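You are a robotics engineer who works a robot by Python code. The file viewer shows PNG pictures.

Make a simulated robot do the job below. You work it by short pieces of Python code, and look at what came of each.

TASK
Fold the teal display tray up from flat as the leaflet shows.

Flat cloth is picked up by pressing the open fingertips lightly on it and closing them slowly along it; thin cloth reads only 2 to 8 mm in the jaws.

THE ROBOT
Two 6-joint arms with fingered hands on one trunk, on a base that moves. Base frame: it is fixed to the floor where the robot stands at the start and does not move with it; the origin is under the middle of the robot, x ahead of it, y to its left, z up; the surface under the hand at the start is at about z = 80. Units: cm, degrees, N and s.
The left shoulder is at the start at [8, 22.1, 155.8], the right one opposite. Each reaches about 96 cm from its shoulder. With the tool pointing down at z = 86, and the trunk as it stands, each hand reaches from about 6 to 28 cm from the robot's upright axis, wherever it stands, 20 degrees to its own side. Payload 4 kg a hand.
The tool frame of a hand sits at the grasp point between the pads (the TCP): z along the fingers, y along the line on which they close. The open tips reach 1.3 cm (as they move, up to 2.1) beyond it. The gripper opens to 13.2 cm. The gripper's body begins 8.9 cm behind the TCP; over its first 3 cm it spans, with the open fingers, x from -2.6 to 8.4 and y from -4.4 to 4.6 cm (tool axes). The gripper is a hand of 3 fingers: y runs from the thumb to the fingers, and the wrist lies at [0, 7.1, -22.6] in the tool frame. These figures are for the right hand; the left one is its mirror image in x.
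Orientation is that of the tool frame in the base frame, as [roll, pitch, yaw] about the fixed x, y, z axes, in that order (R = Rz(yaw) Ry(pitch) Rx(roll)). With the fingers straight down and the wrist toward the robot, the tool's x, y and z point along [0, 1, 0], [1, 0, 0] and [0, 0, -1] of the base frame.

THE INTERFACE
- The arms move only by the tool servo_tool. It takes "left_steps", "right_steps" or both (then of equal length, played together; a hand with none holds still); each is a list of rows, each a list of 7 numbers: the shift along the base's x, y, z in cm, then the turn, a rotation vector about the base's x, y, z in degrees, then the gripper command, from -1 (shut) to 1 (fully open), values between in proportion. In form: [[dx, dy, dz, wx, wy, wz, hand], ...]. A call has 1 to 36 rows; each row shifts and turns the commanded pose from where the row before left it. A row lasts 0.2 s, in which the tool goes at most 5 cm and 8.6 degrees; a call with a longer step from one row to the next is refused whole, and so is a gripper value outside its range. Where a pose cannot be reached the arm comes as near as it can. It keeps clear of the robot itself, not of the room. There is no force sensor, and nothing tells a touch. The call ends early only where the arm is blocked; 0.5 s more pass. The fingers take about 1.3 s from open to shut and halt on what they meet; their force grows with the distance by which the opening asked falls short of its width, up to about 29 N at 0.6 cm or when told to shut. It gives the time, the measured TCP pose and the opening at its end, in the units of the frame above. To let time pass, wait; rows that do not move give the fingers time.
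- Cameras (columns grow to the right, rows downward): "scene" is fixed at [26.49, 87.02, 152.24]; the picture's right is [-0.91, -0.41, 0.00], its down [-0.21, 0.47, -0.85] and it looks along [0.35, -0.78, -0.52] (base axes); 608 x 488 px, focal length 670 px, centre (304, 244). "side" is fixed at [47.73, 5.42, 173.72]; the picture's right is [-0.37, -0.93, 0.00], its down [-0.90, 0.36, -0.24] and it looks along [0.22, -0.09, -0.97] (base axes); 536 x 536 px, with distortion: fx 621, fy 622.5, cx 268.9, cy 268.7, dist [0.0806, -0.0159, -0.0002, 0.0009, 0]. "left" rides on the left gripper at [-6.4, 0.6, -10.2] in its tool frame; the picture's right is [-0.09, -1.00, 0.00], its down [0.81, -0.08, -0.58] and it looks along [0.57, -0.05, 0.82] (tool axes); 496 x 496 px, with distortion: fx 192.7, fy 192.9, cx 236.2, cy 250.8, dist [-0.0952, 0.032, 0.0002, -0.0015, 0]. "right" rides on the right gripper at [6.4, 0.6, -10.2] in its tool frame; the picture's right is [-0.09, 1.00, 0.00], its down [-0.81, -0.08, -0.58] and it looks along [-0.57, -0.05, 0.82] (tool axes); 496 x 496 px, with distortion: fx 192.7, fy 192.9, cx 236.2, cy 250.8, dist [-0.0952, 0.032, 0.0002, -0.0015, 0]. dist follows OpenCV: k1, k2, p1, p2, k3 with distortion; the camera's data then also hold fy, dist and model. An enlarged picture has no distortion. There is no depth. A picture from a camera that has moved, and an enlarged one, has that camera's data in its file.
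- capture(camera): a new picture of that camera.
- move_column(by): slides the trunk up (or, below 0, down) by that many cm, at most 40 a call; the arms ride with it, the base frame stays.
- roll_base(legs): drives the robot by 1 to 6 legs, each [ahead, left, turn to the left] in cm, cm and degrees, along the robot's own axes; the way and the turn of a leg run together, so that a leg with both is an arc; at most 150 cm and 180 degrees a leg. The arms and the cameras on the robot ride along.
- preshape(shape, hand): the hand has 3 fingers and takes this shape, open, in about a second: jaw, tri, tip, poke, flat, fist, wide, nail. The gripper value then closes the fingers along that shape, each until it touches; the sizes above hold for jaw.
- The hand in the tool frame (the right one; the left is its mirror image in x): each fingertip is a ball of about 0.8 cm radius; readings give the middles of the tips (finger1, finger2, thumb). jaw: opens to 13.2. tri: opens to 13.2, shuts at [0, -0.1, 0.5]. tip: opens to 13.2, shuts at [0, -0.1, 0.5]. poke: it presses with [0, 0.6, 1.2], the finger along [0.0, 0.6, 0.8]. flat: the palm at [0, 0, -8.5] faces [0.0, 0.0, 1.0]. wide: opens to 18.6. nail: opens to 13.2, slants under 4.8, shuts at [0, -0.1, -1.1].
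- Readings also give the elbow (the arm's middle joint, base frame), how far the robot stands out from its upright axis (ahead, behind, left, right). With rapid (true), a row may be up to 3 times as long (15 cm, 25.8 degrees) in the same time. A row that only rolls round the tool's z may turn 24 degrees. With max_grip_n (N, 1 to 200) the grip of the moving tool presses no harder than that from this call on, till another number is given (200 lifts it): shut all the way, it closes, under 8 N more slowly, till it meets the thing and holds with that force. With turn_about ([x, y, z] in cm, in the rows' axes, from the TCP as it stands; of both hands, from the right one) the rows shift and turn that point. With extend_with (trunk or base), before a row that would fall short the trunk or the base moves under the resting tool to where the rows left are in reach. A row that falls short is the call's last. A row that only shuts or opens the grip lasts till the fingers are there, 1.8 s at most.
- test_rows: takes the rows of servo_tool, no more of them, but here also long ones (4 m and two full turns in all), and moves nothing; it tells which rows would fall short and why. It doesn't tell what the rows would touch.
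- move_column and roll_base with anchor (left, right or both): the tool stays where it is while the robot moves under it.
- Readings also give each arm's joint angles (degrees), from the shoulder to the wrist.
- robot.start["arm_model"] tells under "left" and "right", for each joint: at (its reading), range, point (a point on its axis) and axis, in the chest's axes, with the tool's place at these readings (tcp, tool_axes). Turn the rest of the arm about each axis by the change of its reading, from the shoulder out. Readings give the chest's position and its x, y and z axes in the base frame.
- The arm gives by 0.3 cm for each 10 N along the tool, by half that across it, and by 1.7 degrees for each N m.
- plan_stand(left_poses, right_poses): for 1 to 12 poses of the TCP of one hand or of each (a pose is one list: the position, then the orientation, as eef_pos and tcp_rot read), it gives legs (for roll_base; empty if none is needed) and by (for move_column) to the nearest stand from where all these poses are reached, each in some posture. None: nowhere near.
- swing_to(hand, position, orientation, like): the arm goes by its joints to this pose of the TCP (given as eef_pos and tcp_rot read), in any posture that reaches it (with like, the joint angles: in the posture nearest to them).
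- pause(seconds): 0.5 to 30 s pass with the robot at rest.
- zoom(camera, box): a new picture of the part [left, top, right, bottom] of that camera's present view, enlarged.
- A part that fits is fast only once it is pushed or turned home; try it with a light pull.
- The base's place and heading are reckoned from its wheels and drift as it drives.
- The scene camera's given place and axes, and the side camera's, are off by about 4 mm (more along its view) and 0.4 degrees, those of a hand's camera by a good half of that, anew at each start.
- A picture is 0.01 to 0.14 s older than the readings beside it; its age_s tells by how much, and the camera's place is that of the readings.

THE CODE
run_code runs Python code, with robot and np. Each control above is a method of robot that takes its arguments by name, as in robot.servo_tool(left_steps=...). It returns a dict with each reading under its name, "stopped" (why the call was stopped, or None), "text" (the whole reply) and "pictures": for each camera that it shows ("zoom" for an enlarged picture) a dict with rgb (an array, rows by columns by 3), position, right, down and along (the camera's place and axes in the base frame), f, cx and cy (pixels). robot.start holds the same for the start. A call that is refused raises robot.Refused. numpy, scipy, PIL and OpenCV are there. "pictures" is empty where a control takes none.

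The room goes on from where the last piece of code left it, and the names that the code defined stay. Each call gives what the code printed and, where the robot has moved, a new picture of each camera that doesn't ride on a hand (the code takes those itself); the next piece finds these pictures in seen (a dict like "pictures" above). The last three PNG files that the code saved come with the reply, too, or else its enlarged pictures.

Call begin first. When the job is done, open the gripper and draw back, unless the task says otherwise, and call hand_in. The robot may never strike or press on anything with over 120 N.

Request:
begin()

```text
The code runs in /workdir/runs/start0.
time_s: 0.0
left_eef_pos: [60.03, 22.19, 94.25]
left_tcp_rot: [179.9, 0.0, 90.0]
left_width: 13.18
left_shape: jaw
left_fingertips: [[-1.2, 7.38, 0.53], [1.07, 7.37, 0.51], [0.03, -7.51, 0.36]]
left_joint angles: [0.0, 38.7, 0.0, 37.4, 0.0, -115.9, 0.0]
left_elbow: [34.3, 22.11, 128.83]
right_eef_pos: [59.94, -22.06, 94.27]
right_tcp_rot: [-179.9, 0.0, 90.0]
right_width: 13.2
right_shape: jaw
right_fingertips: [[1.21, 7.39, 0.49], [-1.25, 7.4, 0.51], [-0.01, -7.52, 0.41]]
right_joint angles: [0.0, 38.8, 0.0, 37.3, 0.0, -115.9, 0.0]
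right_elbow: [34.64, -21.83, 129.05]
trunk travel left (down, up): [-81.1, 2.9]
robot x, y, heading: [0.11, -0.09, -0.2]
stands out: [72.6, 29.0, 29.3, 29.3]
chest position: [0.6, 0.0, 155.71]
chest axes: [[1.0, 0.0, -0.0036], [0.0, 1.0, 0.0], [0.0036, 0.0, 1.0]]
at 0 s; pictures: scene, side
```

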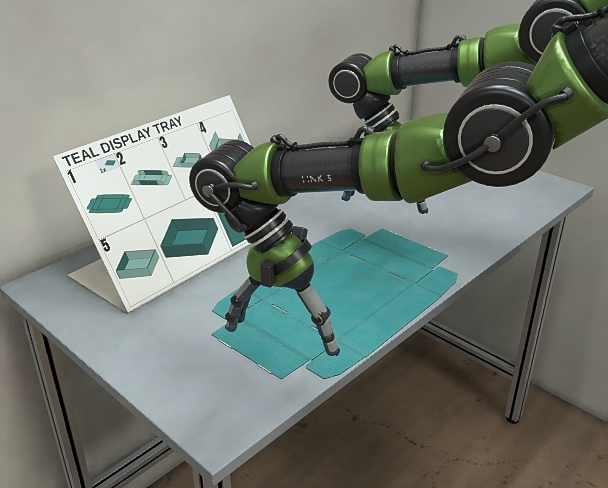

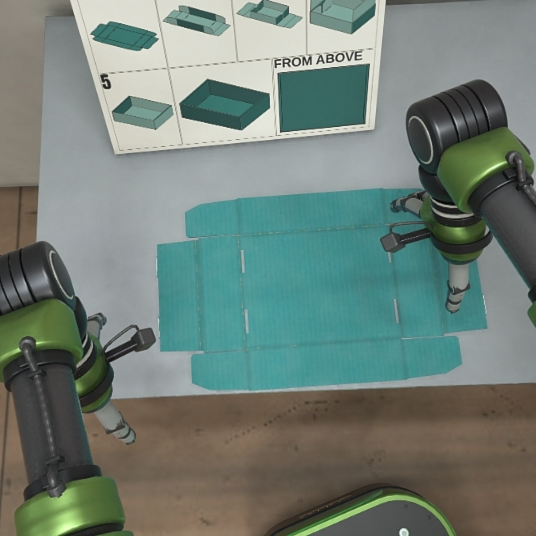

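```python
from PIL import Image
import cv2, json
def save(p,name): Image.fromarray(p['rgb']).save(name)
print({k:(v if k not in('pictures','text') else '') for k,v in robot.start.items()})
r=robot.zoom(camera='side',box=[70,0,390,160]); save(r['pictures']['zoom'],'a.png')
print({k:v for k,v in r['pictures']['zoom'].items() if k!='rgb'}, r['pictures']['zoom']['rgb'].shape)
r=robot.zoom(camera='scene',box=[45,90,265,320]); save(r['pictures']['zoom'],'b.png')
r=robot.zoom(camera='side',box=[145,130,500,440]); save(r['pictures']['zoom'],'c.png')
```

```text
{'stopped': None, 'text': '', 'time_s': 0.0, 'left_eef_pos': [60.03, 22.19, 94.25], 'left_tcp_rot': [179.9, 0.0, 90.0], 'left_width': 13.18, 'left_shape': 'jaw', 'left_fingertips': [[-1.2, 7.38, 0.53], [1.07, 7.37, 0.51], [0.03, -7.51, 0.36]], 'left_joint angles': [0.0, 38.7, 0.0, 37.4, 0.0, -115.9, 0.0], 'left_elbow': [34.3, 22.11, 128.83], 'right_eef_pos': [59.94, -22.06, 94.27], 'right_tcp_rot': [-179.9, 0.0, 90.0], 'right_width': 13.2, 'right_shape': 'jaw', 'right_fingertips': [[1.21, 7.39, 0.49], [-1.25, 7.4, 0.51], [-0.01, -7.52, 0.41]], 'right_joint angles': [0.0, 38.8, 0.0, 37.3, 0.0, -115.9, 0.0], 'right_elbow': [34.64, -21.83, 129.05], 'trunk travel left (down, up)': [-81.1, 2.9], 'robot x, y, heading': [0.11, -0.09, -0.2], 'stands out': [72.6, 29.0, 29.3, 29.3], 'chest position': [0.6, 0.0, 155.71], 'chest axes': [[1.0, 0.0, -0.0036], [0.0, 1.0, 0.0], [0.0036, 0.0, 1.0]], 'pictures': '', 'arm_model': {'left': {'at': [0.01, 38.73, 0.0, 37.39, 0.02, -115.94, 0.04], 'range': [[-107.0, 107.0], [-66.0, 124.0], [0.0, 0.0], [2.0, 147.0], [-164.0, 164.0], [-115.0, 115.0], [-172.0, 172.0]], 'point': [[7.4, 22.08, 10.4], [7.44, 22.08, 0.04], [14.51, 22.09, -8.71], [33.96, 22.09, -26.74], [43.7, 22.09, -33.02], [66.29, 22.09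, -38.52], [61.83, 22.09, -43.91]], 'axis': [[-0.0036, 0.0, 1.0], [0.0001, -1.0, 0.0], [0.0, 0.0, 0.0], [0.0001, -1.0, 0.0], [-0.9717, -0.0001, 0.2364], [0.0002, -1.0, 0.0003], [0.6376, 0.0004, 0.7703]], 'slides': [False, False, False, False, False, False, False], 'tcp': [59.38, 22.09, -61.12], 'tool_axes': [[-0.0007, 1.0, 0.0001], [1.0, 0.0007, 0.0067], [0.0067, 0.0001, -1.0]]}, 'right': {'at': [0.0, 38.76, 0.0, 37.32, 0.0, -115.94, 0.0], 'range': [[-107.0, 107.0], [-66.0, 124.0], [0.0, 0.0], [2.0, 147.0], [-164.0, 164.0], [-115.0, 115.0], [-172.0, 172.0]], 'point': [[7.4, -22.08, 10.4], [7.44, -22.08, 0.04], [14.52, -22.08, -8.71], [33.98, -22.08, -26.73], [43.71, -22.08, -33.01], [66.3, -22.08, -38.52], [61.83, -22.08, -43.91]], 'axis': [[0.0036, 0.0, -1.0], [0.0, -1.0, 0.0], [0.0, 0.0, 0.0], [0.0, -1.0, 0.0], [0.9715, 0.0, -0.2371], [0.0, -1.0, 0.0001], [-0.6382, 0.0, -0.7699]], 'slides': [False, False, False, False, False, False, False], 'tcp': [59.37, -22.08, -61.12], 'tool_axes': [[0.0, 1.0, -0.0001], [1.0, 0.0, 0.006], [0.006, -0.0001, -1.0]]}}}
{'position': array([ 47.73,   5.42, 173.72]), 'right': array([-0.3659, -0.9306,  0.    ]), 'down': array([-0.9032,  0.3551, -0.2412]), 'along': array([ 0.2244, -0.0882, -0.9705]), 'f': 1048.5, 'cx': 332.6, 'cy': 448.7, 'age_s': 0.082} (536, 536, 3)
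at 0 s; pictures: a.png, b.png, c.png
```

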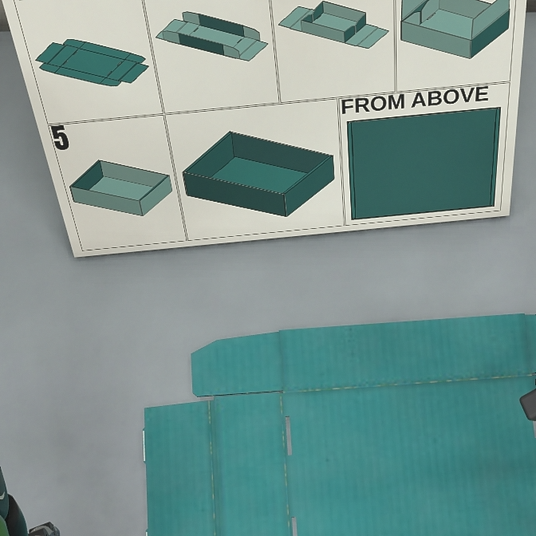

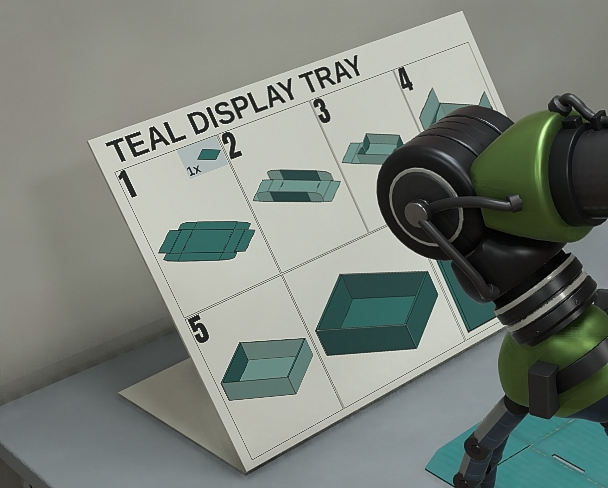

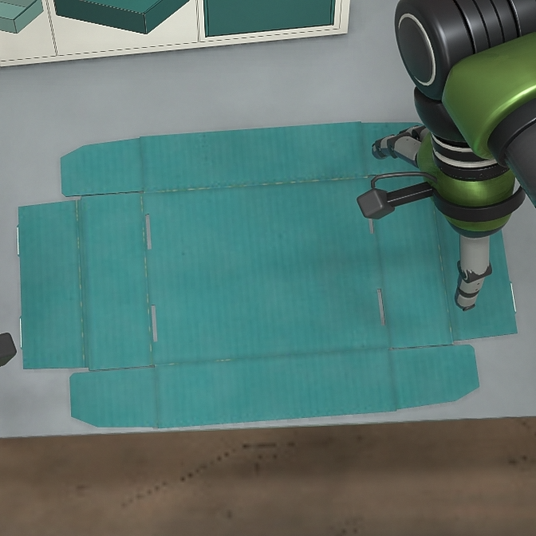

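```python
r=robot.zoom(camera='side',box=[150,0,310,60]); save(r['pictures']['zoom'],'a.png')
r=robot.zoom(camera='side',box=[270,0,390,140]); save(r['pictures']['zoom'],'b.png')
l=robot.capture(camera='left'); rr=robot.capture(camera='right')
Image.fromarray(np.hstack([l['pictures']['left']['rgb'],rr['pictures']['right']['rgb']])).save('c.png')
print({k:v for k,v in l['pictures']['left'].items() if k!='rgb'})
print({k:v for k,v in robot.start['pictures']['side'].items() if k!='rgb'})
print({k:v for k,v in robot.start['pictures']['scene'].items() if k!='rgb'})
```

```text
{'position': array([ 60.5 ,  15.82, 104.63]), 'right': array([-9.956e-01, -9.300e-02, -9.000e-04]), 'down': array([-0.0767,  0.8149,  0.5745]), 'along': array([-0.0526,  0.572 , -0.8186]), 'f': 192.7, 'cx': 236.2, 'cy': 250.8, 'fy': 192.9, 'dist': array([-0.0952,  0.032 ,  0.0002, -0.0015,  0.    ]), 'model': 'radial', 'age_s': 0.086}
{'position': array([ 47.73,   5.42, 173.72]), 'right': array([-0.3659, -0.9306,  0.    ]), 'down': array([-0.9032,  0.3551, -0.2412]), 'along': array([ 0.2244, -0.0882, -0.9705]), 'f': 621.0, 'cx': 268.9, 'cy': 268.7, 'fy': 622.5, 'dist': array([ 0.0806, -0.0159, -0.0002,  0.0009,  0.    ]), 'model': 'radial', 'age_s': 0.082}
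{'position': array([ 26.49,  87.02, 152.24]), 'right': array([-0.9114, -0.4115,  0.    ]), 'down': array([-0.2137,  0.4734, -0.8545]), 'along': array([ 0.3516, -0.7788, -0.5194]), 'f': 670.4, 'cx': 304.0, 'cy': 244.0, 'age_s': 0.087}
at 0 s; pictures: a.png, b.png, c.png
```

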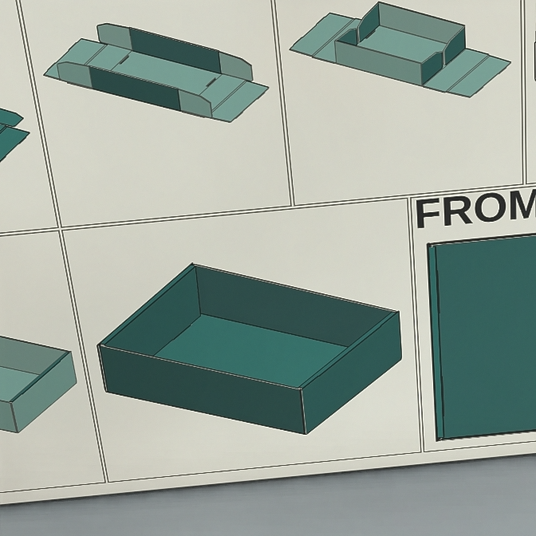

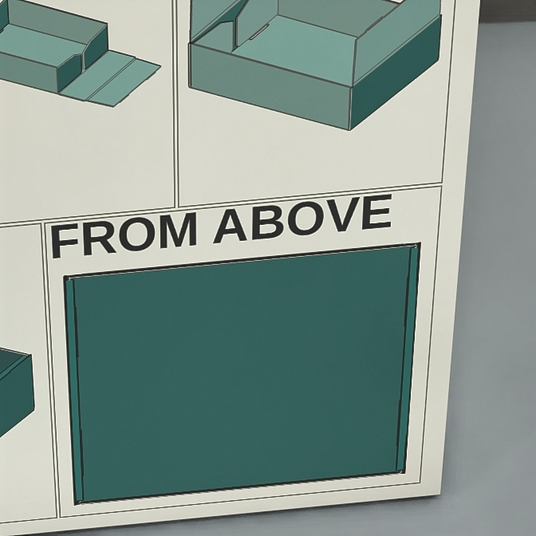

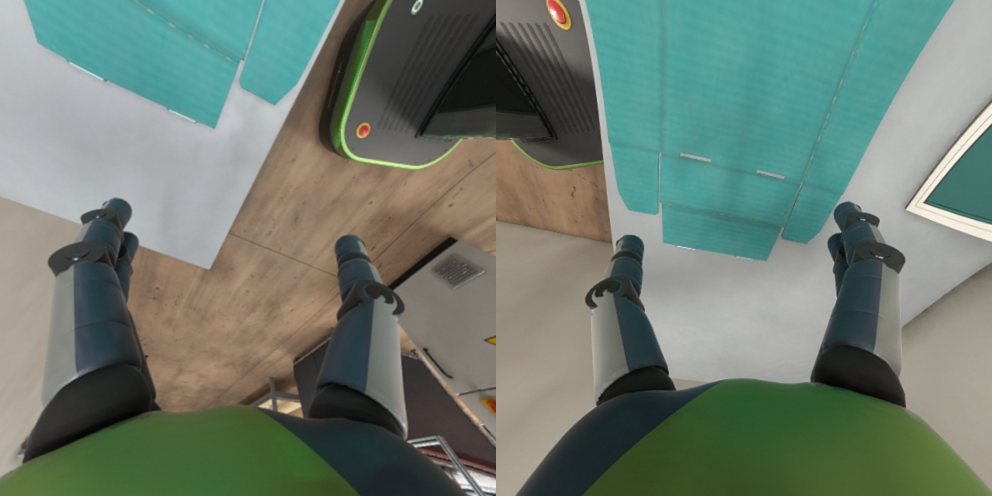

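```python
from scipy.spatial.transform import Rotation as Rot
np.set_printoptions(precision=2,suppress=True,linewidth=170)
def Kd(p):
    K=np.array([[p['f'],0,p['cx']],[0,p.get('fy',p['f']),p['cy']],[0,0,1.]])
    d=np.array(p['dist'],float) if 'dist' in p and p['dist'] is not None else np.zeros(5)
    return K,d
def camR(p): return np.array([p['right'],p['down'],p['along']],float)
def ray(p,uv):
    K,d=Kd(p)
    n=cv2.undistortPointsIter(np.array(uv,float).reshape(-1,1,2),K,d,None,None,(cv2.TERM_CRITERIA_COUNT|cv2.TERM_CRITERIA_EPS,100,1e-9)).reshape(-1,2)
    v=np.c_[n,np.ones(len(n))]@camR(p)
    return v/np.linalg.norm(v,axis=1)[:,None]
def bp(p,uv,z=80.):
    v=ray(p,uv); o=np.array(p['position'],float)
    return o+v*((z-o[2])/v[:,2])[:,None]
def proj(p,X):
    X=np.array(X,float).reshape(-1,3); K,d=Kd(p)
    c=(X-np.array(p['position']))@camR(p).T
    uv,_=cv2.projectPoints(c,np.zeros(3),np.zeros(3),K,d)
    return uv.reshape(-1,2)
def tri(obs):
    A=np.zeros((3,3));b=np.zeros(3)
    for p,uv in obs:
        v=ray(p,uv)[0];M=np.eye(3)-np.outer(v,v);A+=M;b+=M@np.array(p['position'])
    X=np.linalg.solve(A,b)
    res=[np.linalg.norm(np.cross(X-np.array(p['position']),ray(p,uv)[0])) for p,uv in obs]
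    return X,res
S=dict(robot.start)
def upd(r):
    for k,v in r.items():
        if k!='pictures': S[k]=v
    if r.get('stopped'): print('STOPPED:',r['stopped'])
    return r
def RofE(e): return Rot.from_euler('xyz',e,degrees=True).as_matrix()
def EofR(R): return Rot.from_matrix(R).as_euler('xyz',degrees=True)
def pose(h): return np.array(S[h+'_eef_pos'],float),RofE(S[h+'_tcp_rot'])
def cap(c): return robot.capture(camera=c)['pictures'][c]
def zm(c,box): return robot.zoom(camera=c,box=[int(b) for b in box])['pictures']['zoom']
r=upd(robot.servo_tool(left_steps=[[0,2,2,0,0,0,1]]*6,right_steps=[[-2,-3.5,2,0,0,0,1]]*6))
print(r['text'])
```

```text
time_s: 0.7
left_eef_pos: [60.16, 22.25, 94.26]
left_tcp_rot: [-180.0, 0.0, 90.0]
left_width: 13.18
left_shape: jaw
left_fingertips: [[-1.2, 7.38, 0.53], [1.07, 7.37, 0.51], [0.03, -7.51, 0.36]]
left_joint angles: [0.2, 39.1, 0.0, 36.8, -0.1, -115.8, -0.2]
left_elbow: [34.72, 22.16, 129.19]
left hand out of reach, approached as far as the arm can: row 1 (row 1: joint 5 at its end (1 is at the shoulder); short by 2.7 cm and 0.0 degrees)
right_eef_pos: [60.04, -22.28, 94.2]
right_tcp_rot: [-179.9, 0.0, 90.0]
right_width: 13.2
right_shape: jaw
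right_fingertips: [[1.21, 7.39, 0.49], [-1.25, 7.4, 0.51], [-0.01, -7.52, 0.41]]
right_joint angles: [0.1, 38.9, 0.0, 36.9, -0.1, -115.8, -0.1]
right_elbow: [34.59, -22.2, 129.07]
right hand out of reach, approached as far as the arm can: row 1 (row 1: joint 5 at its end (1 is at the shoulder); short by 4.4 cm and 0.0 degrees)
left joints allow a turn about the tool's z of: [170.0, -170.0]
right joints allow a turn about the tool's z of: [170.0, -170.0]
trunk travel left (down, up): [-81.1, 2.9]
robot x, y, heading: [0.11, -0.09, -0.2]
stands out: [72.7, 29.0, 29.3, 29.3]
chest position: [0.61, 0.0, 155.71]
chest axes: [[1.0, 0.0, -0.0037], [0.0, 1.0, 0.0], [0.0037, 0.0, 1.0]]
at 1 s; pictures: scene, side
```

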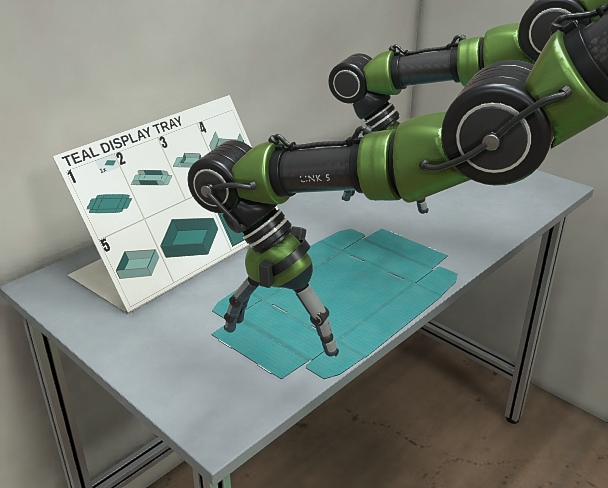

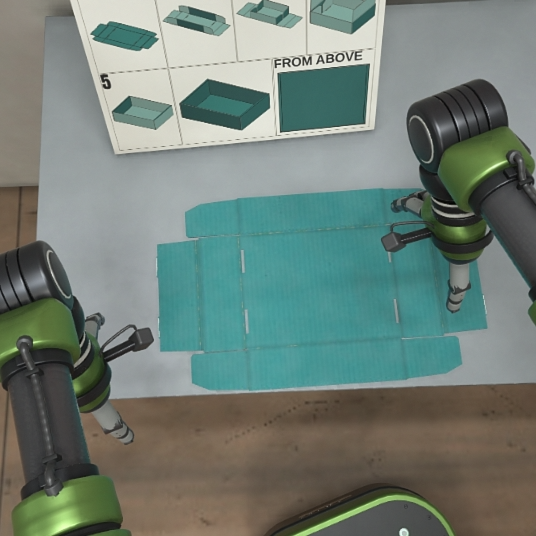

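```python
AM=robot.start['arm_model']
def chest():
    return np.array(S['chest position'],float), np.array(S['chest axes'],float).T
def fk_c(h,q,allpts=False):
    m=AM[h]; R=np.eye(3); t=np.zeros(3); pts=[];axs=[]
    for i in range(7):
        a=np.array(m['axis'][i],float);p=np.array(m['point'][i],float)
        pts.append(R@p+t); axs.append(R@a)
        if i==2: continue
        Ri=Rot.from_rotvec(a/np.linalg.norm(a)*np.radians(q[i]-m['at'][i])).as_matrix()
        t=t+R@(p-Ri@p); R=R@Ri
    P=R@np.array(m['tcp'])+t; Rt=R@np.array(m['tool_axes']).T
    if allpts: return P,Rt,np.array(pts),np.array(axs)
    return P,Rt
def fk(h,q,ch=None):
    c,Rc=ch or chest(); P,Rt=fk_c(h,q); return c+Rc@P,Rc@Rt
print(fk('left',S['left_joint angles']),pose('left'))
z1=zm('side',[150,190,270,310]); z2=zm('side',[150,290,270,410]); z3=zm('side',[380,270,500,390])
save(z1,'a.png');save(z2,'b.png');save(z3,'c.png')
```

```text
(array([59.86, 22.27, 94.43]), array([[-0.,  1.,  0.],
       [ 1.,  0., -0.],
       [-0.,  0., -1.]])) (array([60.16, 22.25, 94.26]), array([[ 0.,  1., -0.],
       [ 1., -0.,  0.],
       [ 0., -0., -1.]]))
at 1 s; pictures: a.png, b.png, c.png
```

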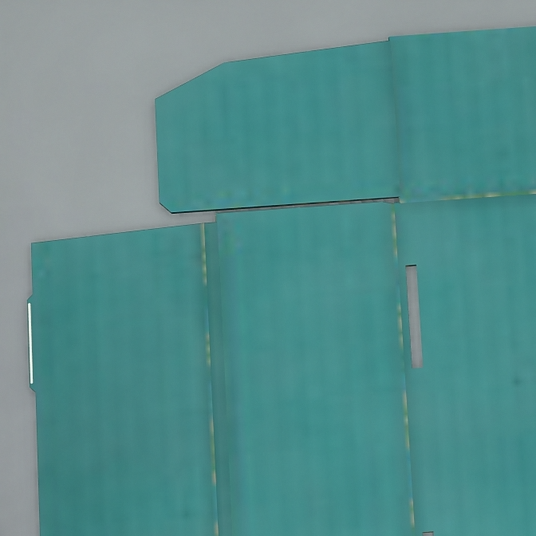

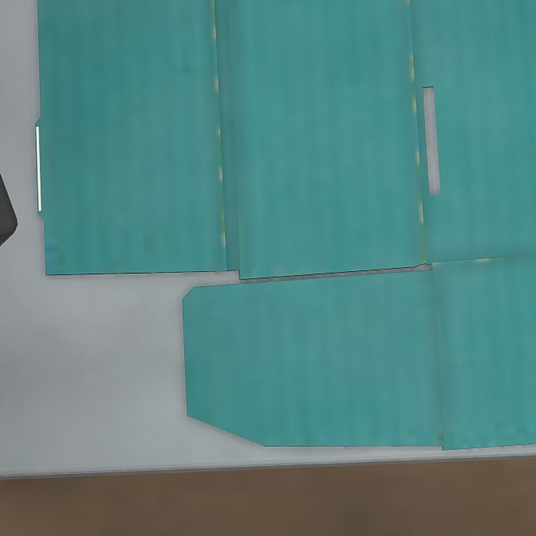

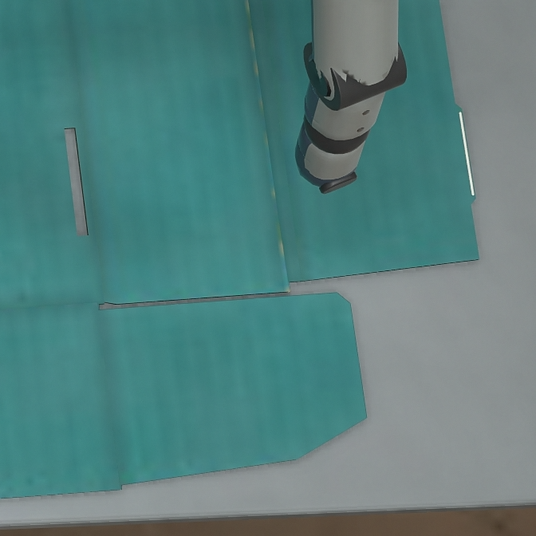

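```python
z4=zm('side',[340,170,460,290]); save(z4,'a.png')
Z=80.15
pts={'baseFL':(z1,(398,202)),'wallFL':(z1,(389,37)),'earFL_tip_out':(z1,(155,98)),'earFL_ch':(z1,(227,61)),'earFL_tip_in':(z1,(160,204)),'earFL_in':(z1,(171,213)),
'endL_top_F':(z1,(215,212)),'spL_F':(z1,(202,224)),'inL_F':(z1,(31,242)),'tabLF_a':(z1,(27,301)),'tabLF_b':(z1,(30,385)),'slotLF_a':(z1,(405,265)),'slotLF_a2':(z1,(416,265)),'slotLF_b':(z1,(412,368)),
'baseNL':(z2,(432,263)),'wallNL':(z2,(443,450)),'earNL_tip_out':(z2,(187,415)),'earNL_ch':(z2,(265,446)),'earNL_tip_in':(z2,(182,298)),'endL_top_N':(z2,(240,280)),'spL_N':(z2,(226,271)),'inL_N':(z2,(46,275)),'slotLN_a':(z2,(423,87)),'slotLN_b':(z2,(429,194)),'slotLN_b2':(z2,(440,194)),
'baseNR':(z3,(99,305)),'wallNR':(z3,(122,490)),'earNR_tip_out':(z3,(367,418)),'endR_top_N':(z3,(277,293)),'spR_N':(z3,(289,282)),'inR_N':(z3,(479,260)),'slotRN_a':(z3,(65,128)),'slotRN_a2':(z3,(76,128)),'slotRN_b':(z3,(88,235)),
'tabledge1':(z2,(0,476)),'tabledge2':(z3,(535,505))}
W={k:bp(p,uv,Z)[0] for k,(p,uv) in pts.items()}
ex=W['baseNL']-W['baseNR'];ex/=np.linalg.norm(ex); print(ex,np.degrees(np.arctan2(ex[1],ex[0])))
ef=np.array([ex[1],-ex[0],0])
O=(W['baseFL']+W['baseNR'])/2; print(O)
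for k,v in W.items(): print(k,v,'  fwd,left:',np.array([(v-O)@ef,(v-O)@ex]))
sc=cap('scene')
zs=zm('scene',[200,280,360,400]); save(zs,'b.png')
zs2=zm('scene',[320,210,480,330]); save(zs2,'c.png')
```

```text
[0.3  0.95 0.  ] 72.50178644962062
[64.09 -9.2  80.15]
baseFL [76.1  -0.71 80.15]   fwd,left: [ 8.91 11.71]
wallFL [81.97 -2.6  80.15]   fwd,left: [15.06 11.68]
earFL_tip_out [82.86  5.94 80.15]   fwd,left: [13.35 20.09]
earFL_ch [83.23  3.09 80.15]   fwd,left: [14.56 17.48]
earFL_tip_in [79.09  7.1  80.15]   fwd,left: [ 9.41 20.06]
earFL_in [78.64  6.85 80.15]   fwd,left: [ 9.05 19.68]
endL_top_F [78.11  5.4  80.15]   fwd,left: [ 8.98 18.14]
spL_F [77.86  5.97 80.15]   fwd,left: [ 8.58 18.62]
inL_F [79.44 11.76 80.15]   fwd,left: [ 8.33 24.61]
tabLF_a [77.46 12.59 80.15]   fwd,left: [ 6.2  24.81]
tabLF_b [74.58 13.47 80.15]   fwd,left: [ 3.19 24.78]
slotLF_a [73.86 -0.12 80.15]   fwd,left: [ 6.59 11.6 ]
slotLF_a2 [73.72 -0.48 80.15]   fwd,left: [ 6.57 11.22]
slotLF_b [70.31  0.97 80.15]   fwd,left: [ 2.88 11.58]
baseNL [59.08  4.53 80.15]   fwd,left: [-8.91 11.6 ]
wallNL [53.18  6.4  80.15]   fwd,left: [-15.09  11.61]
earNL_tip_out [57.35 13.89 80.15]   fwd,left: [-13.37  20.01]
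earNL_ch [55.46 11.84 80.15]   fwd,left: [-14.56  17.47]
earNL_tip_in [61.05 12.74 80.15]   fwd,left: [-9.49 20.02]
endL_top_N [60.91 10.73 80.15]   fwd,left: [-9.03 18.06]
spL_N [61.36 11.07 80.15]   fwd,left: [-8.69 18.51]
inL_N [63.45 16.73 80.15]   fwd,left: [-8.41 24.54]
slotLN_a [64.79  2.67 80.15]   fwd,left: [-2.9  11.54]
slotLN_b [61.29  3.79 80.15]   fwd,left: [-6.57 11.56]
slotLN_b2 [61.16  3.45 80.15]   fwd,left: [-6.6  11.19]
baseNR [ 52.07 -17.7   80.15]   fwd,left: [ -8.91 -11.71]
wallNR [ 46.21 -15.87  80.15]   fwd,left: [-15.05 -11.73]
earNR_tip_out [ 45.38 -24.43  80.15]   fwd,left: [-13.26 -20.14]
endR_top_N [ 50.25 -23.43  80.15]   fwd,left: [ -8.92 -17.73]
spR_N [ 50.44 -23.96  80.15]   fwd,left: [ -8.58 -18.18]
inR_N [ 48.77 -30.24  80.15]   fwd,left: [ -8.28 -24.67]
slotRN_a [ 58.01 -19.12  80.15]   fwd,left: [ -2.81 -11.28]
slotRN_a2 [ 57.87 -19.47  80.15]   fwd,left: [ -2.84 -11.66]
slotRN_b [ 54.37 -18.33  80.15]   fwd,left: [ -6.52 -11.63]
tabledge1 [57.74 20.31 80.15]   fwd,left: [-14.92  26.24]
tabledge2 [ 40.78 -28.35  80.15]   fwd,left: [-16.48 -25.26]
at 1 s; pictures: a.png, b.png, c.png
```

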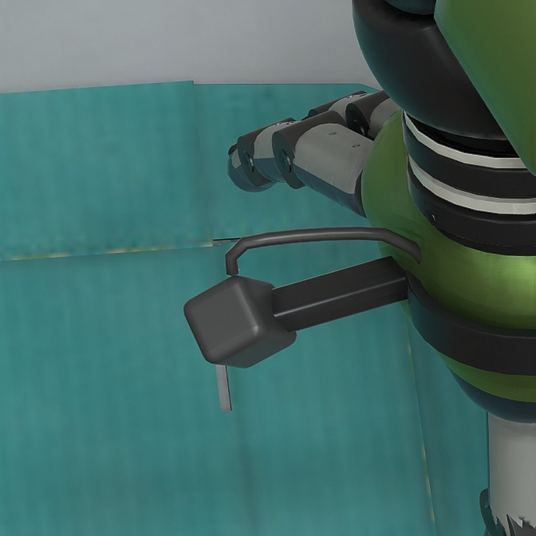

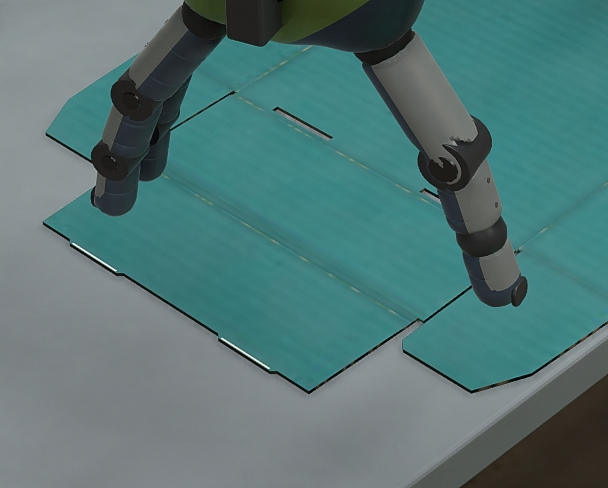

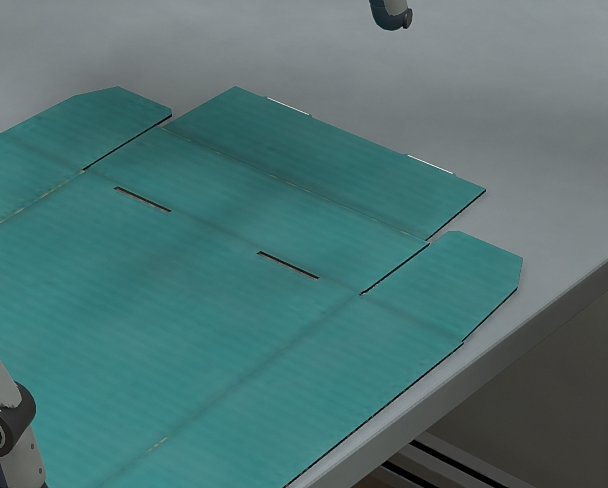

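```python
r=upd(robot.preshape(shape='nail',hand='left')); print(r['text'])
ims=[]
for g in [1,-0.3,-0.6,-1]:
    r=upd(robot.servo_tool(left_steps=[[0,0,0,0,0,0,g]]*2)); print(g,r['left_width'],r['left_fingertips'],r['time_s'])
    ims.append(zm('scene',[205,250,355,370])['rgb'])
Image.fromarray(np.vstack([np.hstack(ims[:2]),np.hstack(ims[2:])])).save('a.png')
```

```text
time_s: 1.6
left_eef_pos: [60.16, 22.24, 94.27]
left_tcp_rot: [-180.0, 0.0, 90.0]
left_width: 13.18
left_shape: nail
left_fingertips: [[-1.2, 7.38, 0.53], [1.07, 7.37, 0.51], [0.03, -7.51, 0.36]]
left_joint angles: [0.2, 39.1, 0.0, 36.8, -0.1, -115.8, -0.2]
left_elbow: [34.72, 22.16, 129.19]
right_eef_pos: [60.03, -22.28, 94.2]
right_tcp_rot: [-179.9, 0.0, 90.0]
right_width: 13.2
right_shape: jaw
right_fingertips: [[1.21, 7.39, 0.49], [-1.25, 7.4, 0.51], [-0.01, -7.52, 0.41]]
right_joint angles: [0.1, 38.9, 0.0, 36.9, -0.1, -115.8, -0.1]
right_elbow: [34.59, -22.2, 129.07]
trunk travel left (down, up): [-81.1, 2.9]
robot x, y, heading: [0.11, -0.09, -0.2]
stands out: [72.7, 29.0, 29.3, 29.3]
chest position: [0.6, 0.0, 155.71]
chest axes: [[1.0, 0.0, -0.0036], [0.0, 1.0, 0.0], [0.0036, 0.0, 1.0]]
1 13.18 [[-1.2, 7.38, 0.53], [1.07, 7.37, 0.51], [0.03, -7.51, 0.36]] 2.3
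-0.3 4.6 [[-1.2, 3.07, -1.11], [1.22, 3.12, -1.0], [-0.03, -3.22, -1.18]] 5.0
-0.6 2.65 [[-1.11, 2.12, -1.08], [1.22, 2.01, -1.17], [0.0, -2.19, -1.2]] 6.5
-1 0.01 [[-1.28, 0.07, -1.25], [1.23, 0.15, -1.27], [0.01, -0.1, -1.65]] 8.4
at 9 s; pictures: scene, side, a.png
```

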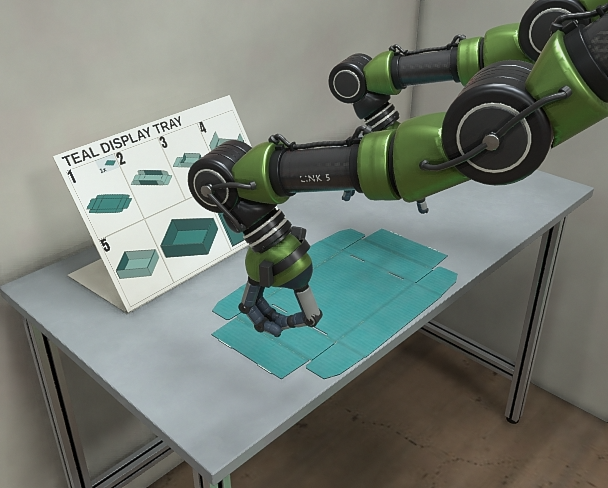

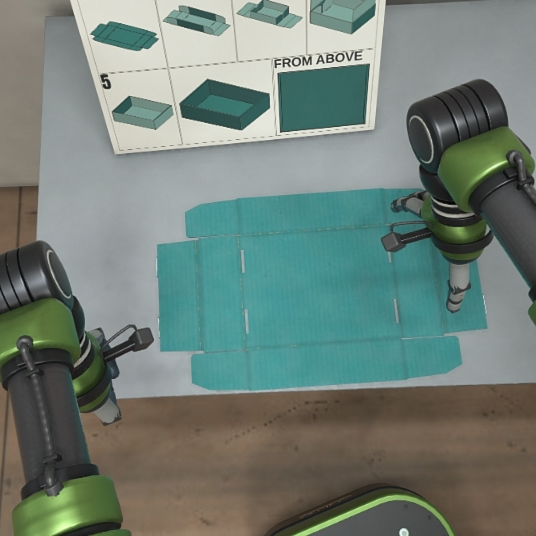

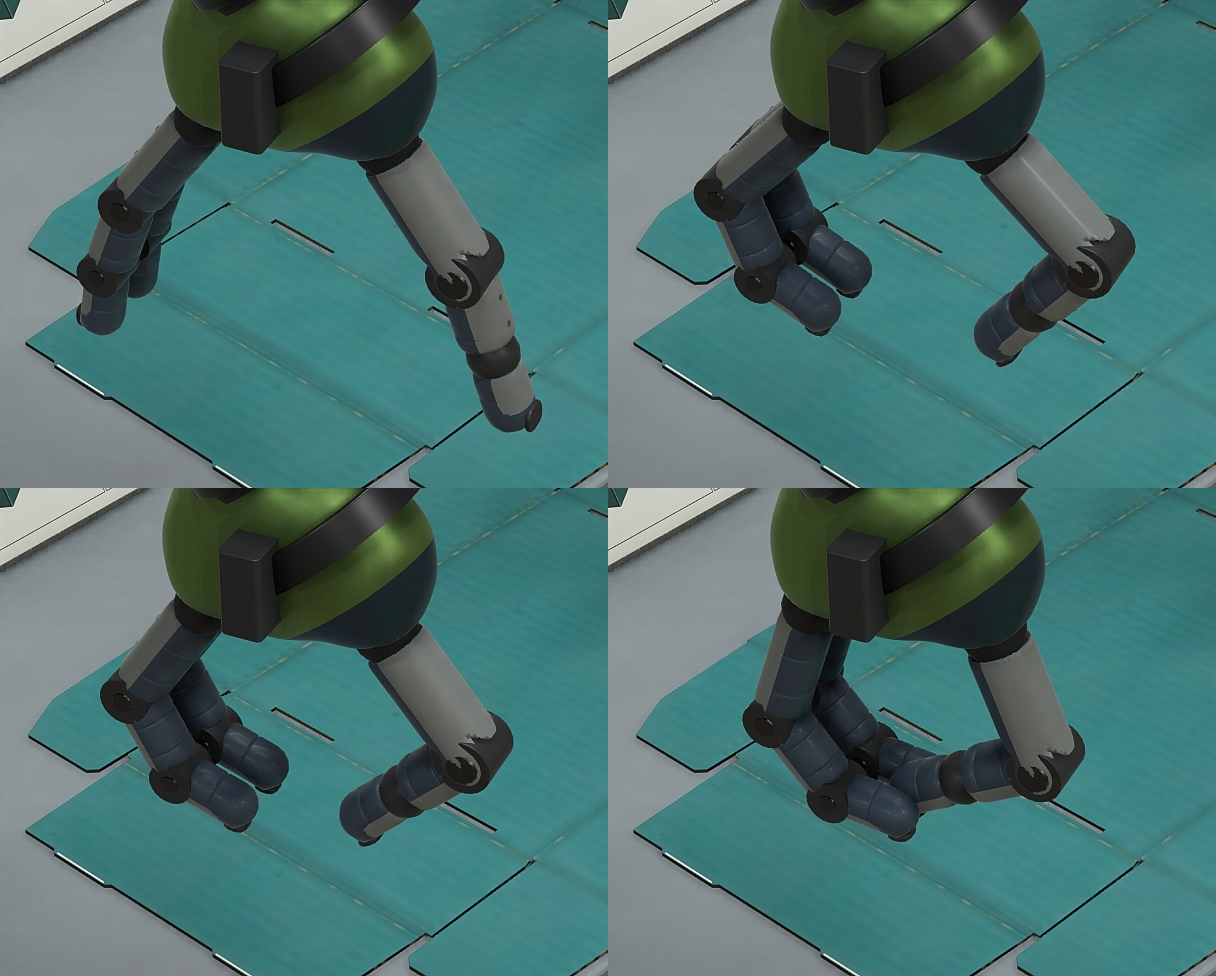

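```python
from scipy.optimize import least_squares
ACT=[0,1,3,4,5,6]
def _rod(a,th):
    K=np.array([[0,-a[2],a[1]],[a[2],0,-a[0]],[-a[1],a[0],0]])
    return np.eye(3)+np.sin(th)*K+(1-np.cos(th))*K@K
_M={h:dict(ax=[np.array(a)/max(np.linalg.norm(a),1e-9) for a in AM[h]['axis']],pt=np.array(AM[h]['point']),at=np.array(AM[h]['at']),tcp=np.array(AM[h]['tcp']),Rt=Rot.from_matrix(np.array(AM[h]['tool_axes']).T).as_matrix(),rg=np.array(AM[h]['range'])) for h in('left','right')}
def fk_c(h,q,allpts=False):
    m=_M[h]; R=np.eye(3); t=np.zeros(3); pts=[];axs=[]
    for i in range(7):
        a=m['ax'][i];p=m['pt'][i]
        pts.append(R@p+t); axs.append(R@a)
        if i==2: continue
        Ri=_rod(a,np.radians(q[i]-m['at'][i]))
        t=t+R@(p-Ri@p); R=R@Ri
    P=R@m['tcp']+t; Rt=R@m['Rt']
    if allpts: return P,Rt,np.array(pts),np.array(axs)
    return P,Rt
def ik(h,P,R,q0,ch=None,lim=False):
    c,Rc=ch or chest(); Pc=Rc.T@(P-c); Rr=Rc.T@R; q=np.array(q0,float)
    for it in range(60):
        p,r,pts,axs=fk_c(h,q,True)
        e=np.r_[Pc-p,20*Rot.from_matrix(Rr@r.T).as_rotvec()]
        if np.linalg.norm(e)<0.02: break
        J=np.array([np.r_[np.cross(axs[i],p-pts[i]),20*axs[i]] for i in ACT]).T
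        dq=np.linalg.solve(J.T@J+0.5*np.eye(6),J.T@e); m=np.abs(dq).max()
        if m>0.3: dq*=0.3/m
        q[ACT]+=np.degrees(dq); q[3]=max(q[3],1)
    return q,np.linalg.norm(e)
def margin(h,q):
    rg=_M[h]['rg']; return min(min(q[i]-rg[i,0],rg[i,1]-q[i]) for i in ACT)
def ikbest(h,P,R,ch=None):
    out=[]
    for q5,q7 in[(0,0),(40,90),(-40,-90),(40,-90),(-40,90)]:
        q,e=ik(h,P,R,[0,30,0,60,q5,-80,q7],ch)
        q[[4,6]]=(q[[4,6]]+180)%360-180
        if e<0.1 and q[5]<0: return q,margin(h,q)
        if e<0.1: out.append((q,margin(h,q)))
    return out[0] if out else (None,-999)
TH=np.radians(-17.5); Tr={'O':np.array([64.09,-9.2,80.0]),'R':Rot.from_euler('z',TH).as_matrix()}
def T2W(p): return Tr['O']+Tr['R']@np.array(p,float)
def W2T(p): return (np.array(p,float)-Tr['O'])@Tr['R']
def ori(psi,tilt=0,side=0):
    "tray-frame tool orientation: y axis azimuth psi (0=+u,90=+v); tilt>0: fingertips swing toward +y; side: about y"
    y=np.array([np.cos(np.radians(psi)),np.sin(np.radians(psi)),0]);z=np.array([0,0,-1.]);x=np.cross(y,z)
    return np.c_[x,y,z]@Rot.from_euler('x',-tilt,degrees=True).as_matrix()@Rot.from_euler('y',side,degrees=True).as_matrix()
for D,H in [(60,140),(55,145),(52,140),(52,130),(48,150)]:
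    ch=(T2W([-D,0,H-80]),Tr['R'])
    print('D',D,'H',H)
    for p in [(15,0,1),(0,0,1),(-15,0,1),(0,24,1),(0,12,13)]:
        print(p,[ (psi,int(ikbest('left',T2W(p),Tr['R']@ori(psi),ch)[1])) for psi in range(-180,180,30)])
```

```text
D 60 H 140
(15, 0, 1) [(-180, -999), (-150, -999), (-120, -999), (-90, -999), (-60, -999), (-30, -999), (0, -999), (30, -999), (60, -999), (90, -999), (120, -999), (150, -999)]
(0, 0, 1) [(-180, 23), (-150, 44), (-120, 28), (-90, 16), (-60, -999), (-30, -999), (0, -999), (30, 13), (60, 21), (90, 36), (120, 40), (150, 2)]
(-15, 0, 1) [(-180, 31), (-150, 32), (-120, 13), (-90, -1), (-60, -13), (-30, -17), (0, -12), (30, -1), (60, 14), (90, 32), (120, 30), (150, -7)]
(0, 24, 1) [(-180, -5), (-150, 28), (-120, 38), (-90, 21), (-60, 7), (-30, -1), (0, -4), (30, -2), (60, 5), (90, 19), (120, 35), (150, 33)]
(0, 12, 13) [(-180, 3), (-150, 31), (-120, 16), (-90, 0), (-60, -14), (-30, -23), (0, -24), (30, -17), (60, -3), (90, 12), (120, 27), (150, 12)]
D 55 H 145
(15, 0, 1) [(-180, -999), (-150, -999), (-120, -999), (-90, -999), (-60, -999), (-30, -999), (0, -999), (30, -999), (60, -999), (90, -999), (120, -999), (150, -999)]
(0, 0, 1) [(-180, 29), (-150, 46), (-120, 29), (-90, 17), (-60, 12), (-30, -999), (0, 13), (30, 14), (60, 25), (90, 41), (120, 41), (150, 0)]
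(-15, 0, 1) [(-180, 40), (-150, 35), (-120, 16), (-90, 1), (-60, -8), (-30, -11), (0, -6), (30, 5), (60, 21), (90, 40), (120, 30), (150, -1)]
(0, 24, 1) [(-180, -4), (-150, 32), (-120, 42), (-90, 24), (-60, 9), (-30, 0), (0, -2), (30, 0), (60, 8), (90, 21), (120, 39), (150, 37)]
(0, 12, 13) [(-180, 6), (-150, 34), (-120, 18), (-90, 1), (-60, -12), (-30, -22), (0, -23), (30, -15), (60, -1), (90, 15), (120, 31), (150, 13)]
D 52 H 140
(15, 0, 1) [(-180, 22), (-150, 40), (-120, -999), (-90, -999), (-60, -999), (-30, -999), (0, -999), (30, -999), (60, -999), (90, 25), (120, 45), (150, 6)]
(0, 0, 1) [(-180, 26), (-150, 37), (-120, 19), (-90, 4), (-60, -5), (-30, -10), (0, -7), (30, 1), (60, 15), (90, 33), (120, 35), (150, -3)]
(-15, 0, 1) [(-180, 38), (-150, 26), (-120, 7), (-90, -8), (-60, -18), (-30, -21), (0, -14), (30, -1), (60, 16), (90, 35), (120, 23), (150, 1)]
(0, 24, 1) [(-180, -4), (-150, 28), (-120, 34), (-90, 16), (-60, 0), (-30, -11), (0, -16), (30, -12), (60, -2), (90, 13), (120, 31), (150, 33)]
(0, 12, 13) [(-180, 5), (-150, 26), (-120, 10), (-90, -6), (-60, -21), (-30, -32), (0, -33), (30, -23), (60, -8), (90, 8), (120, 24), (150, 10)]
D 52 H 130
(15, 0, 1) [(-180, 16), (-150, 38), (-120, 24), (-90, 14), (-60, -999), (-30, -999), (0, -999), (30, -999), (60, 16), (90, 29), (120, 37), (150, 3)]
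(0, 0, 1) [(-180, 20), (-150, 24), (-120, 7), (-90, -8), (-60, -21), (-30, -27), (0, -23), (30, -11), (60, 3), (90, 20), (120, 27), (150, -4)]
(-15, 0, 1) [(-180, 24), (-150, 13), (-120, -4), (-90, -21), (-60, -33), (-30, -37), (0, -28), (30, -13), (60, 3), (90, 21), (120, 17), (150, 0)]
(0, 24, 1) [(-180, -5), (-150, 21), (-120, 21), (-90, 4), (-60, -12), (-30, -26), (0, -32), (30, -27), (60, -15), (90, 1), (120, 18), (150, 26)]
(0, 12, 13) [(-180, 2), (-150, 12), (-120, 0), (-90, -16), (-60, -32), (-30, -45), (0, -47), (30, -34), (60, -18), (90, -2), (120, 10), (150, 6)]
D 48 H 150
(15, 0, 1) [(-180, 32), (-150, -999), (-120, -999), (-90, -999), (-60, -999), (-30, -999), (0, -999), (30, -999), (60, -999), (90, -999), (120, 24), (150, 10)]
(0, 0, 1) [(-180, 38), (-150, 48), (-120, 30), (-90, 17), (-60, 9), (-30, 7), (0, 9), (30, 16), (60, 29), (90, 46), (120, 41), (150, -5)]
(-15, 0, 1) [(-180, 53), (-150, 35), (-120, 17), (-90, 4), (-60, -3), (-30, -4), (0, 1), (30, 13), (60, 30), (90, 51), (120, 26), (150, 12)]
(0, 24, 1) [(-180, -3), (-150, 36), (-120, 46), (-90, 27), (-60, 12), (-30, 3), (0, 0), (30, 1), (60, 10), (90, 24), (120, 43), (150, 43)]
(0, 12, 13) [(-180, 10), (-150, 38), (-120, 20), (-90, 2), (-60, -11), (-30, -20), (0, -20), (30, -12), (60, 1), (90, 19), (120, 37), (150, 12)]
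at 9 s; pictures: none, as the robot has not moved
```

```python
print('base front',bp(robot.start['pictures']['side'],[(400,488)],30),bp(robot.start['pictures']['side'],[(400,488)],20))
print('leaflet',W2T(bp(robot.start['pictures']['side'],[(117,154),(376,130)],80)))
G={'left':-1.0,'right':1.0}
CMD={h:pose(h) for h in G}
def sync(h=None):
    for k in ([h] if h else G): CMD[k]=pose(k)
def mkrows(start,g0,wps,step,rstep):
    P0,R0=start; segs=[]
    for w in wps:
        P1=np.array(w[0],float) if w[0] is not None else P0; R1=w[1] if w[1] is not None else R0
        g1=w[2] if len(w)>2 and w[2] is not None else g0
        rv=Rot.from_matrix(R1@R0.T).as_rotvec(degrees=True)
        n=max(1,int(np.ceil(np.linalg.norm(P1-P0)/step-1e-6)),int(np.ceil(np.linalg.norm(rv)/rstep-1e-6)))
        segs.append((P1-P0,rv,g0,g1,n)); P0,R0,g0=P1,R1,g1
    return segs,(P0,R0),g0
def build(paths,step,rstep):
    segs={};end={}
    for h,w in paths.items():
        s,e,g=mkrows(CMD[h],G[h],w,step,rstep); segs[h]=s; end[h]=(e,g)
    N=max(len(s) for s in segs.values()); rows={h:[] for h in paths}
    for i in range(N):
        n=max(s[i][4] for s in segs.values() if i<len(s))
        for h,s in segs.items():
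            if i<len(s):
                d,rv,g0,g1,_=s[i]
                for k in range(n): rows[h].append([*map(float,d/n),*map(float,rv/n),float(g1)])
            else: rows[h]+= [[0,0,0,0,0,0,float(end[h][1])]]*n
    return rows,end
def simrows(h,rows):
    P,R=CMD[h]; q=np.array(S[h+'_joint angles']); mm=999; worst=None
    for r in rows:
        P=P+np.array(r[:3]); R=Rot.from_rotvec(r[3:6],degrees=True).as_matrix()@R
        q,e=ik(h,P,R,q); m=margin(h,q) if e<0.1 else -999
        if m<mm: mm=m;worst=q.copy()
    return mm,worst,q
def goW(left=None,right=None,step=3.0,rstep=7.,dry=False,quiet=False,minm=1,**kw):
    paths={h:w for h,w in(('left',left),('right',right)) if w is not None}
    rows,end=build(paths,step,rstep)
    for h in rows:
        mm,wq,q=simrows(h,rows[h])
        if dry or mm<minm: print(h,'rows',len(rows[h]),'margin',round(mm,1),wq)
        if mm<minm and not dry: raise Exception('reach')
    if dry: return
    n=len(next(iter(rows.values())))
    for i in range(0,n,36):
        r=upd(robot.servo_tool(**{h+'_steps':rows[h][i:i+36] for h in rows},**kw))
        bad=[l for l in r['text'].split('\n') if 'out of reach' in l or 'blocked' in l or 'short' in l]
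        if bad or r['stopped']:
            print(bad); 
            for h in rows: sync(h); G[h]=rows[h][min(i+35,n-1)][6]
            rep(); raise Exception('stopped')
    for h in rows: CMD[h],G[h]=end[h]
    if not quiet: rep(list(rows))
    return r
def go(left=None,right=None,**kw):
    cv=lambda ws: None if ws is None else [(None if w[0] is None else T2W(w[0]),None if w[1] is None else Tr['R']@w[1],w[2] if len(w)>2 else None) for w in ws]
    return goW(cv(left),cv(right),**kw)
def tips(h):
    P,R=pose(h); return W2T(P+np.array(S[h+'_fingertips'])@R.T)
def rep(hs=('left','right')):
    for h in hs:
        P,R=pose(h); er=Rot.from_matrix(R@CMD[h][1].T).as_rotvec(degrees=True)
        print(h,'T',W2T(P),'err',(P-CMD[h][0])@Tr['R'],'rot',er@Tr['R'],'w',S[h+'_width'],'tips',tips(h).tolist().__repr__() if 0 else np.round(tips(h),2).tolist(),'t',S['time_s'])
Rl=Rot.from_euler('z',90,degrees=True).as_matrix()@CMD['left'][1]; Rr=Rot.from_euler('z',-90,degrees=True).as_matrix()@CMD['right'][1]
goW(left=[([57,22,92],Rot.from_euler('z',45,degrees=True).as_matrix()@CMD['left'][1]),([52,22,97],Rl)],right=[([57,-22,92],Rot.from_euler('z',-45,degrees=True).as_matrix()@CMD['right'][1]),([52,-22,97],Rr)],dry=True)
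rows,_=build({'left':[([57,22,92],Rot.from_euler('z',45,degrees=True).as_matrix()@CMD['left'][1]),([52,22,97],Rl)],'right':[([57,-22,92],Rot.from_euler('z',-45,degrees=True).as_matrix()@CMD['right'][1]),([52,-22,97],Rr)]},3,7)
print(robot.test_rows(left_steps=rows['left'],right_steps=rows['right'])['text'])
```

```text
base front [[ 25.11 -16.18  30.  ]] [[ 23.54 -17.69  20.  ]]
leaflet [[ 23.96  30.62   0.  ]
 [ 25.27 -11.65   0.  ]]
left rows 14 margin 0.2 [   1.64   37.76    0.     37.77    7.92 -114.77   11.98]
right rows 14 margin 0.2 [   1.68   37.69    0.     37.78    7.91 -114.82   11.93]
every row is in reach
left fingertips at the last pose, as now bent (base frame): [[53.0, 22.4, 98.4], [50.6, 22.4, 98.4], [51.8, 21.9, 98.6]]
right fingertips at the last pose, as now bent (base frame): [[53.1, -29.3, 96.7], [50.7, -29.3, 96.7], [51.9, -14.4, 96.8]]
at 11 s; pictures: scene, side
```

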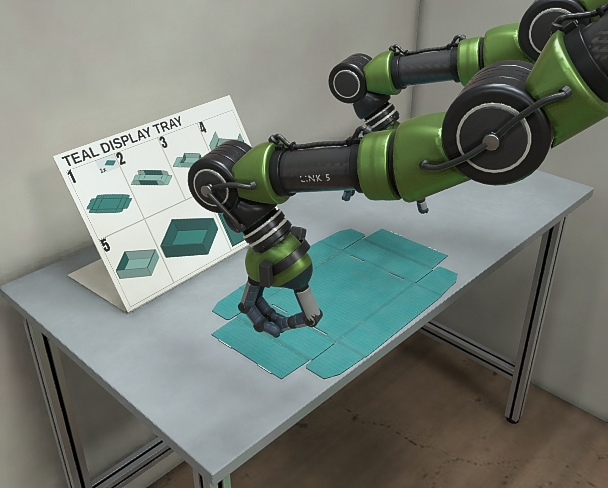

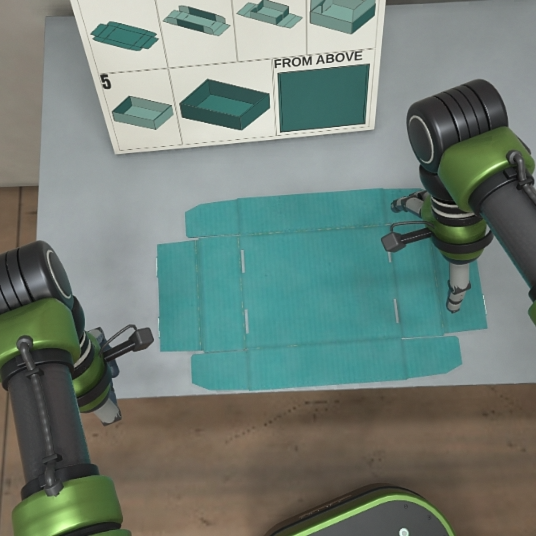

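```python
goW(left=[([57,22,92],Rot.from_euler('z',45,degrees=True).as_matrix()@CMD['left'][1]),([52,22,97],Rl)],right=[([57,-22,92],Rot.from_euler('z',-45,degrees=True).as_matrix()@CMD['right'][1]),([52,-22,97],Rr)],minm=0)
r=upd(robot.roll_base(legs=[[0,0,-17.3],[13.8,10.5,0]])); print(r['text']); sync(); rep()
```

```text
left T [-21.18  26.18  17.18] err [-0.27  0.06  0.18] rot [-0.35  0.1  -0.1 ] w 0.01 tips [[-20.1, 26.84, 18.39], [-22.42, 26.18, 18.31], [-21.1, 26.02, 18.57]] t 15.8
right T [ -7.82 -15.9   17.28] err [-0.14 -0.05  0.28] rot [0.07 0.13 0.2 ] w 13.2 tips [[-4.42, -22.57, 16.76], [-6.76, -23.33, 16.75], [-10.12, -8.74, 16.9]] t 15.8
time_s: 19.1
left_eef_pos: [72.85, 11.38, 97.13]
left_tcp_rot: [-179.8, -0.2, 162.3]
left_width: 0.01
left_shape: nail
left_fingertips: [[-1.23, 0.3, -1.22], [1.19, 0.36, -1.13], [-0.03, -0.19, -1.39]]
left_joint angles: [9.3, 9.4, 0.0, 87.4, 40.5, -101.4, 87.3]
left_elbow: [40.55, 23.19, 119.68]
right_eef_pos: [59.63, -30.58, 97.25]
right_tcp_rot: [-179.9, 0.1, -17.3]
right_width: 13.2
right_shape: jaw
right_fingertips: [[1.21, 7.39, 0.49], [-1.25, 7.4, 0.51], [-0.01, -7.52, 0.41]]
right_joint angles: [9.0, 9.4, 0.0, 87.7, 40.5, -101.4, 87.5]
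right_elbow: [26.81, -21.89, 119.33]
trunk travel left (down, up): [-81.1, 2.9]
robot x, y, heading: [16.86, 5.97, -17.5]
stands out: [60.8, 29.0, 34.9, 34.8]
chest position: [16.89, 5.86, 155.75]
chest axes: [[0.9537, -0.3007, -0.0018], [0.3007, 0.9537, 0.0003], [0.0017, -0.0008, 1.0]]
left T [ 2.17 22.26 17.13] err [0. 0. 0.] rot [0. 0. 0.] w 0.01 tips [[3.4, 22.56, 18.34], [0.98, 22.63, 18.26], [2.2, 22.08, 18.52]] t 19.1
right T [  2.18 -21.73  17.25] err [0. 0. 0.] rot [0. 0. 0.] w 13.2 tips [[3.41, -29.12, 16.74], [0.95, -29.14, 16.73], [2.14, -14.21, 16.85]] t 19.1
at 19 s; pictures: scene, side
```

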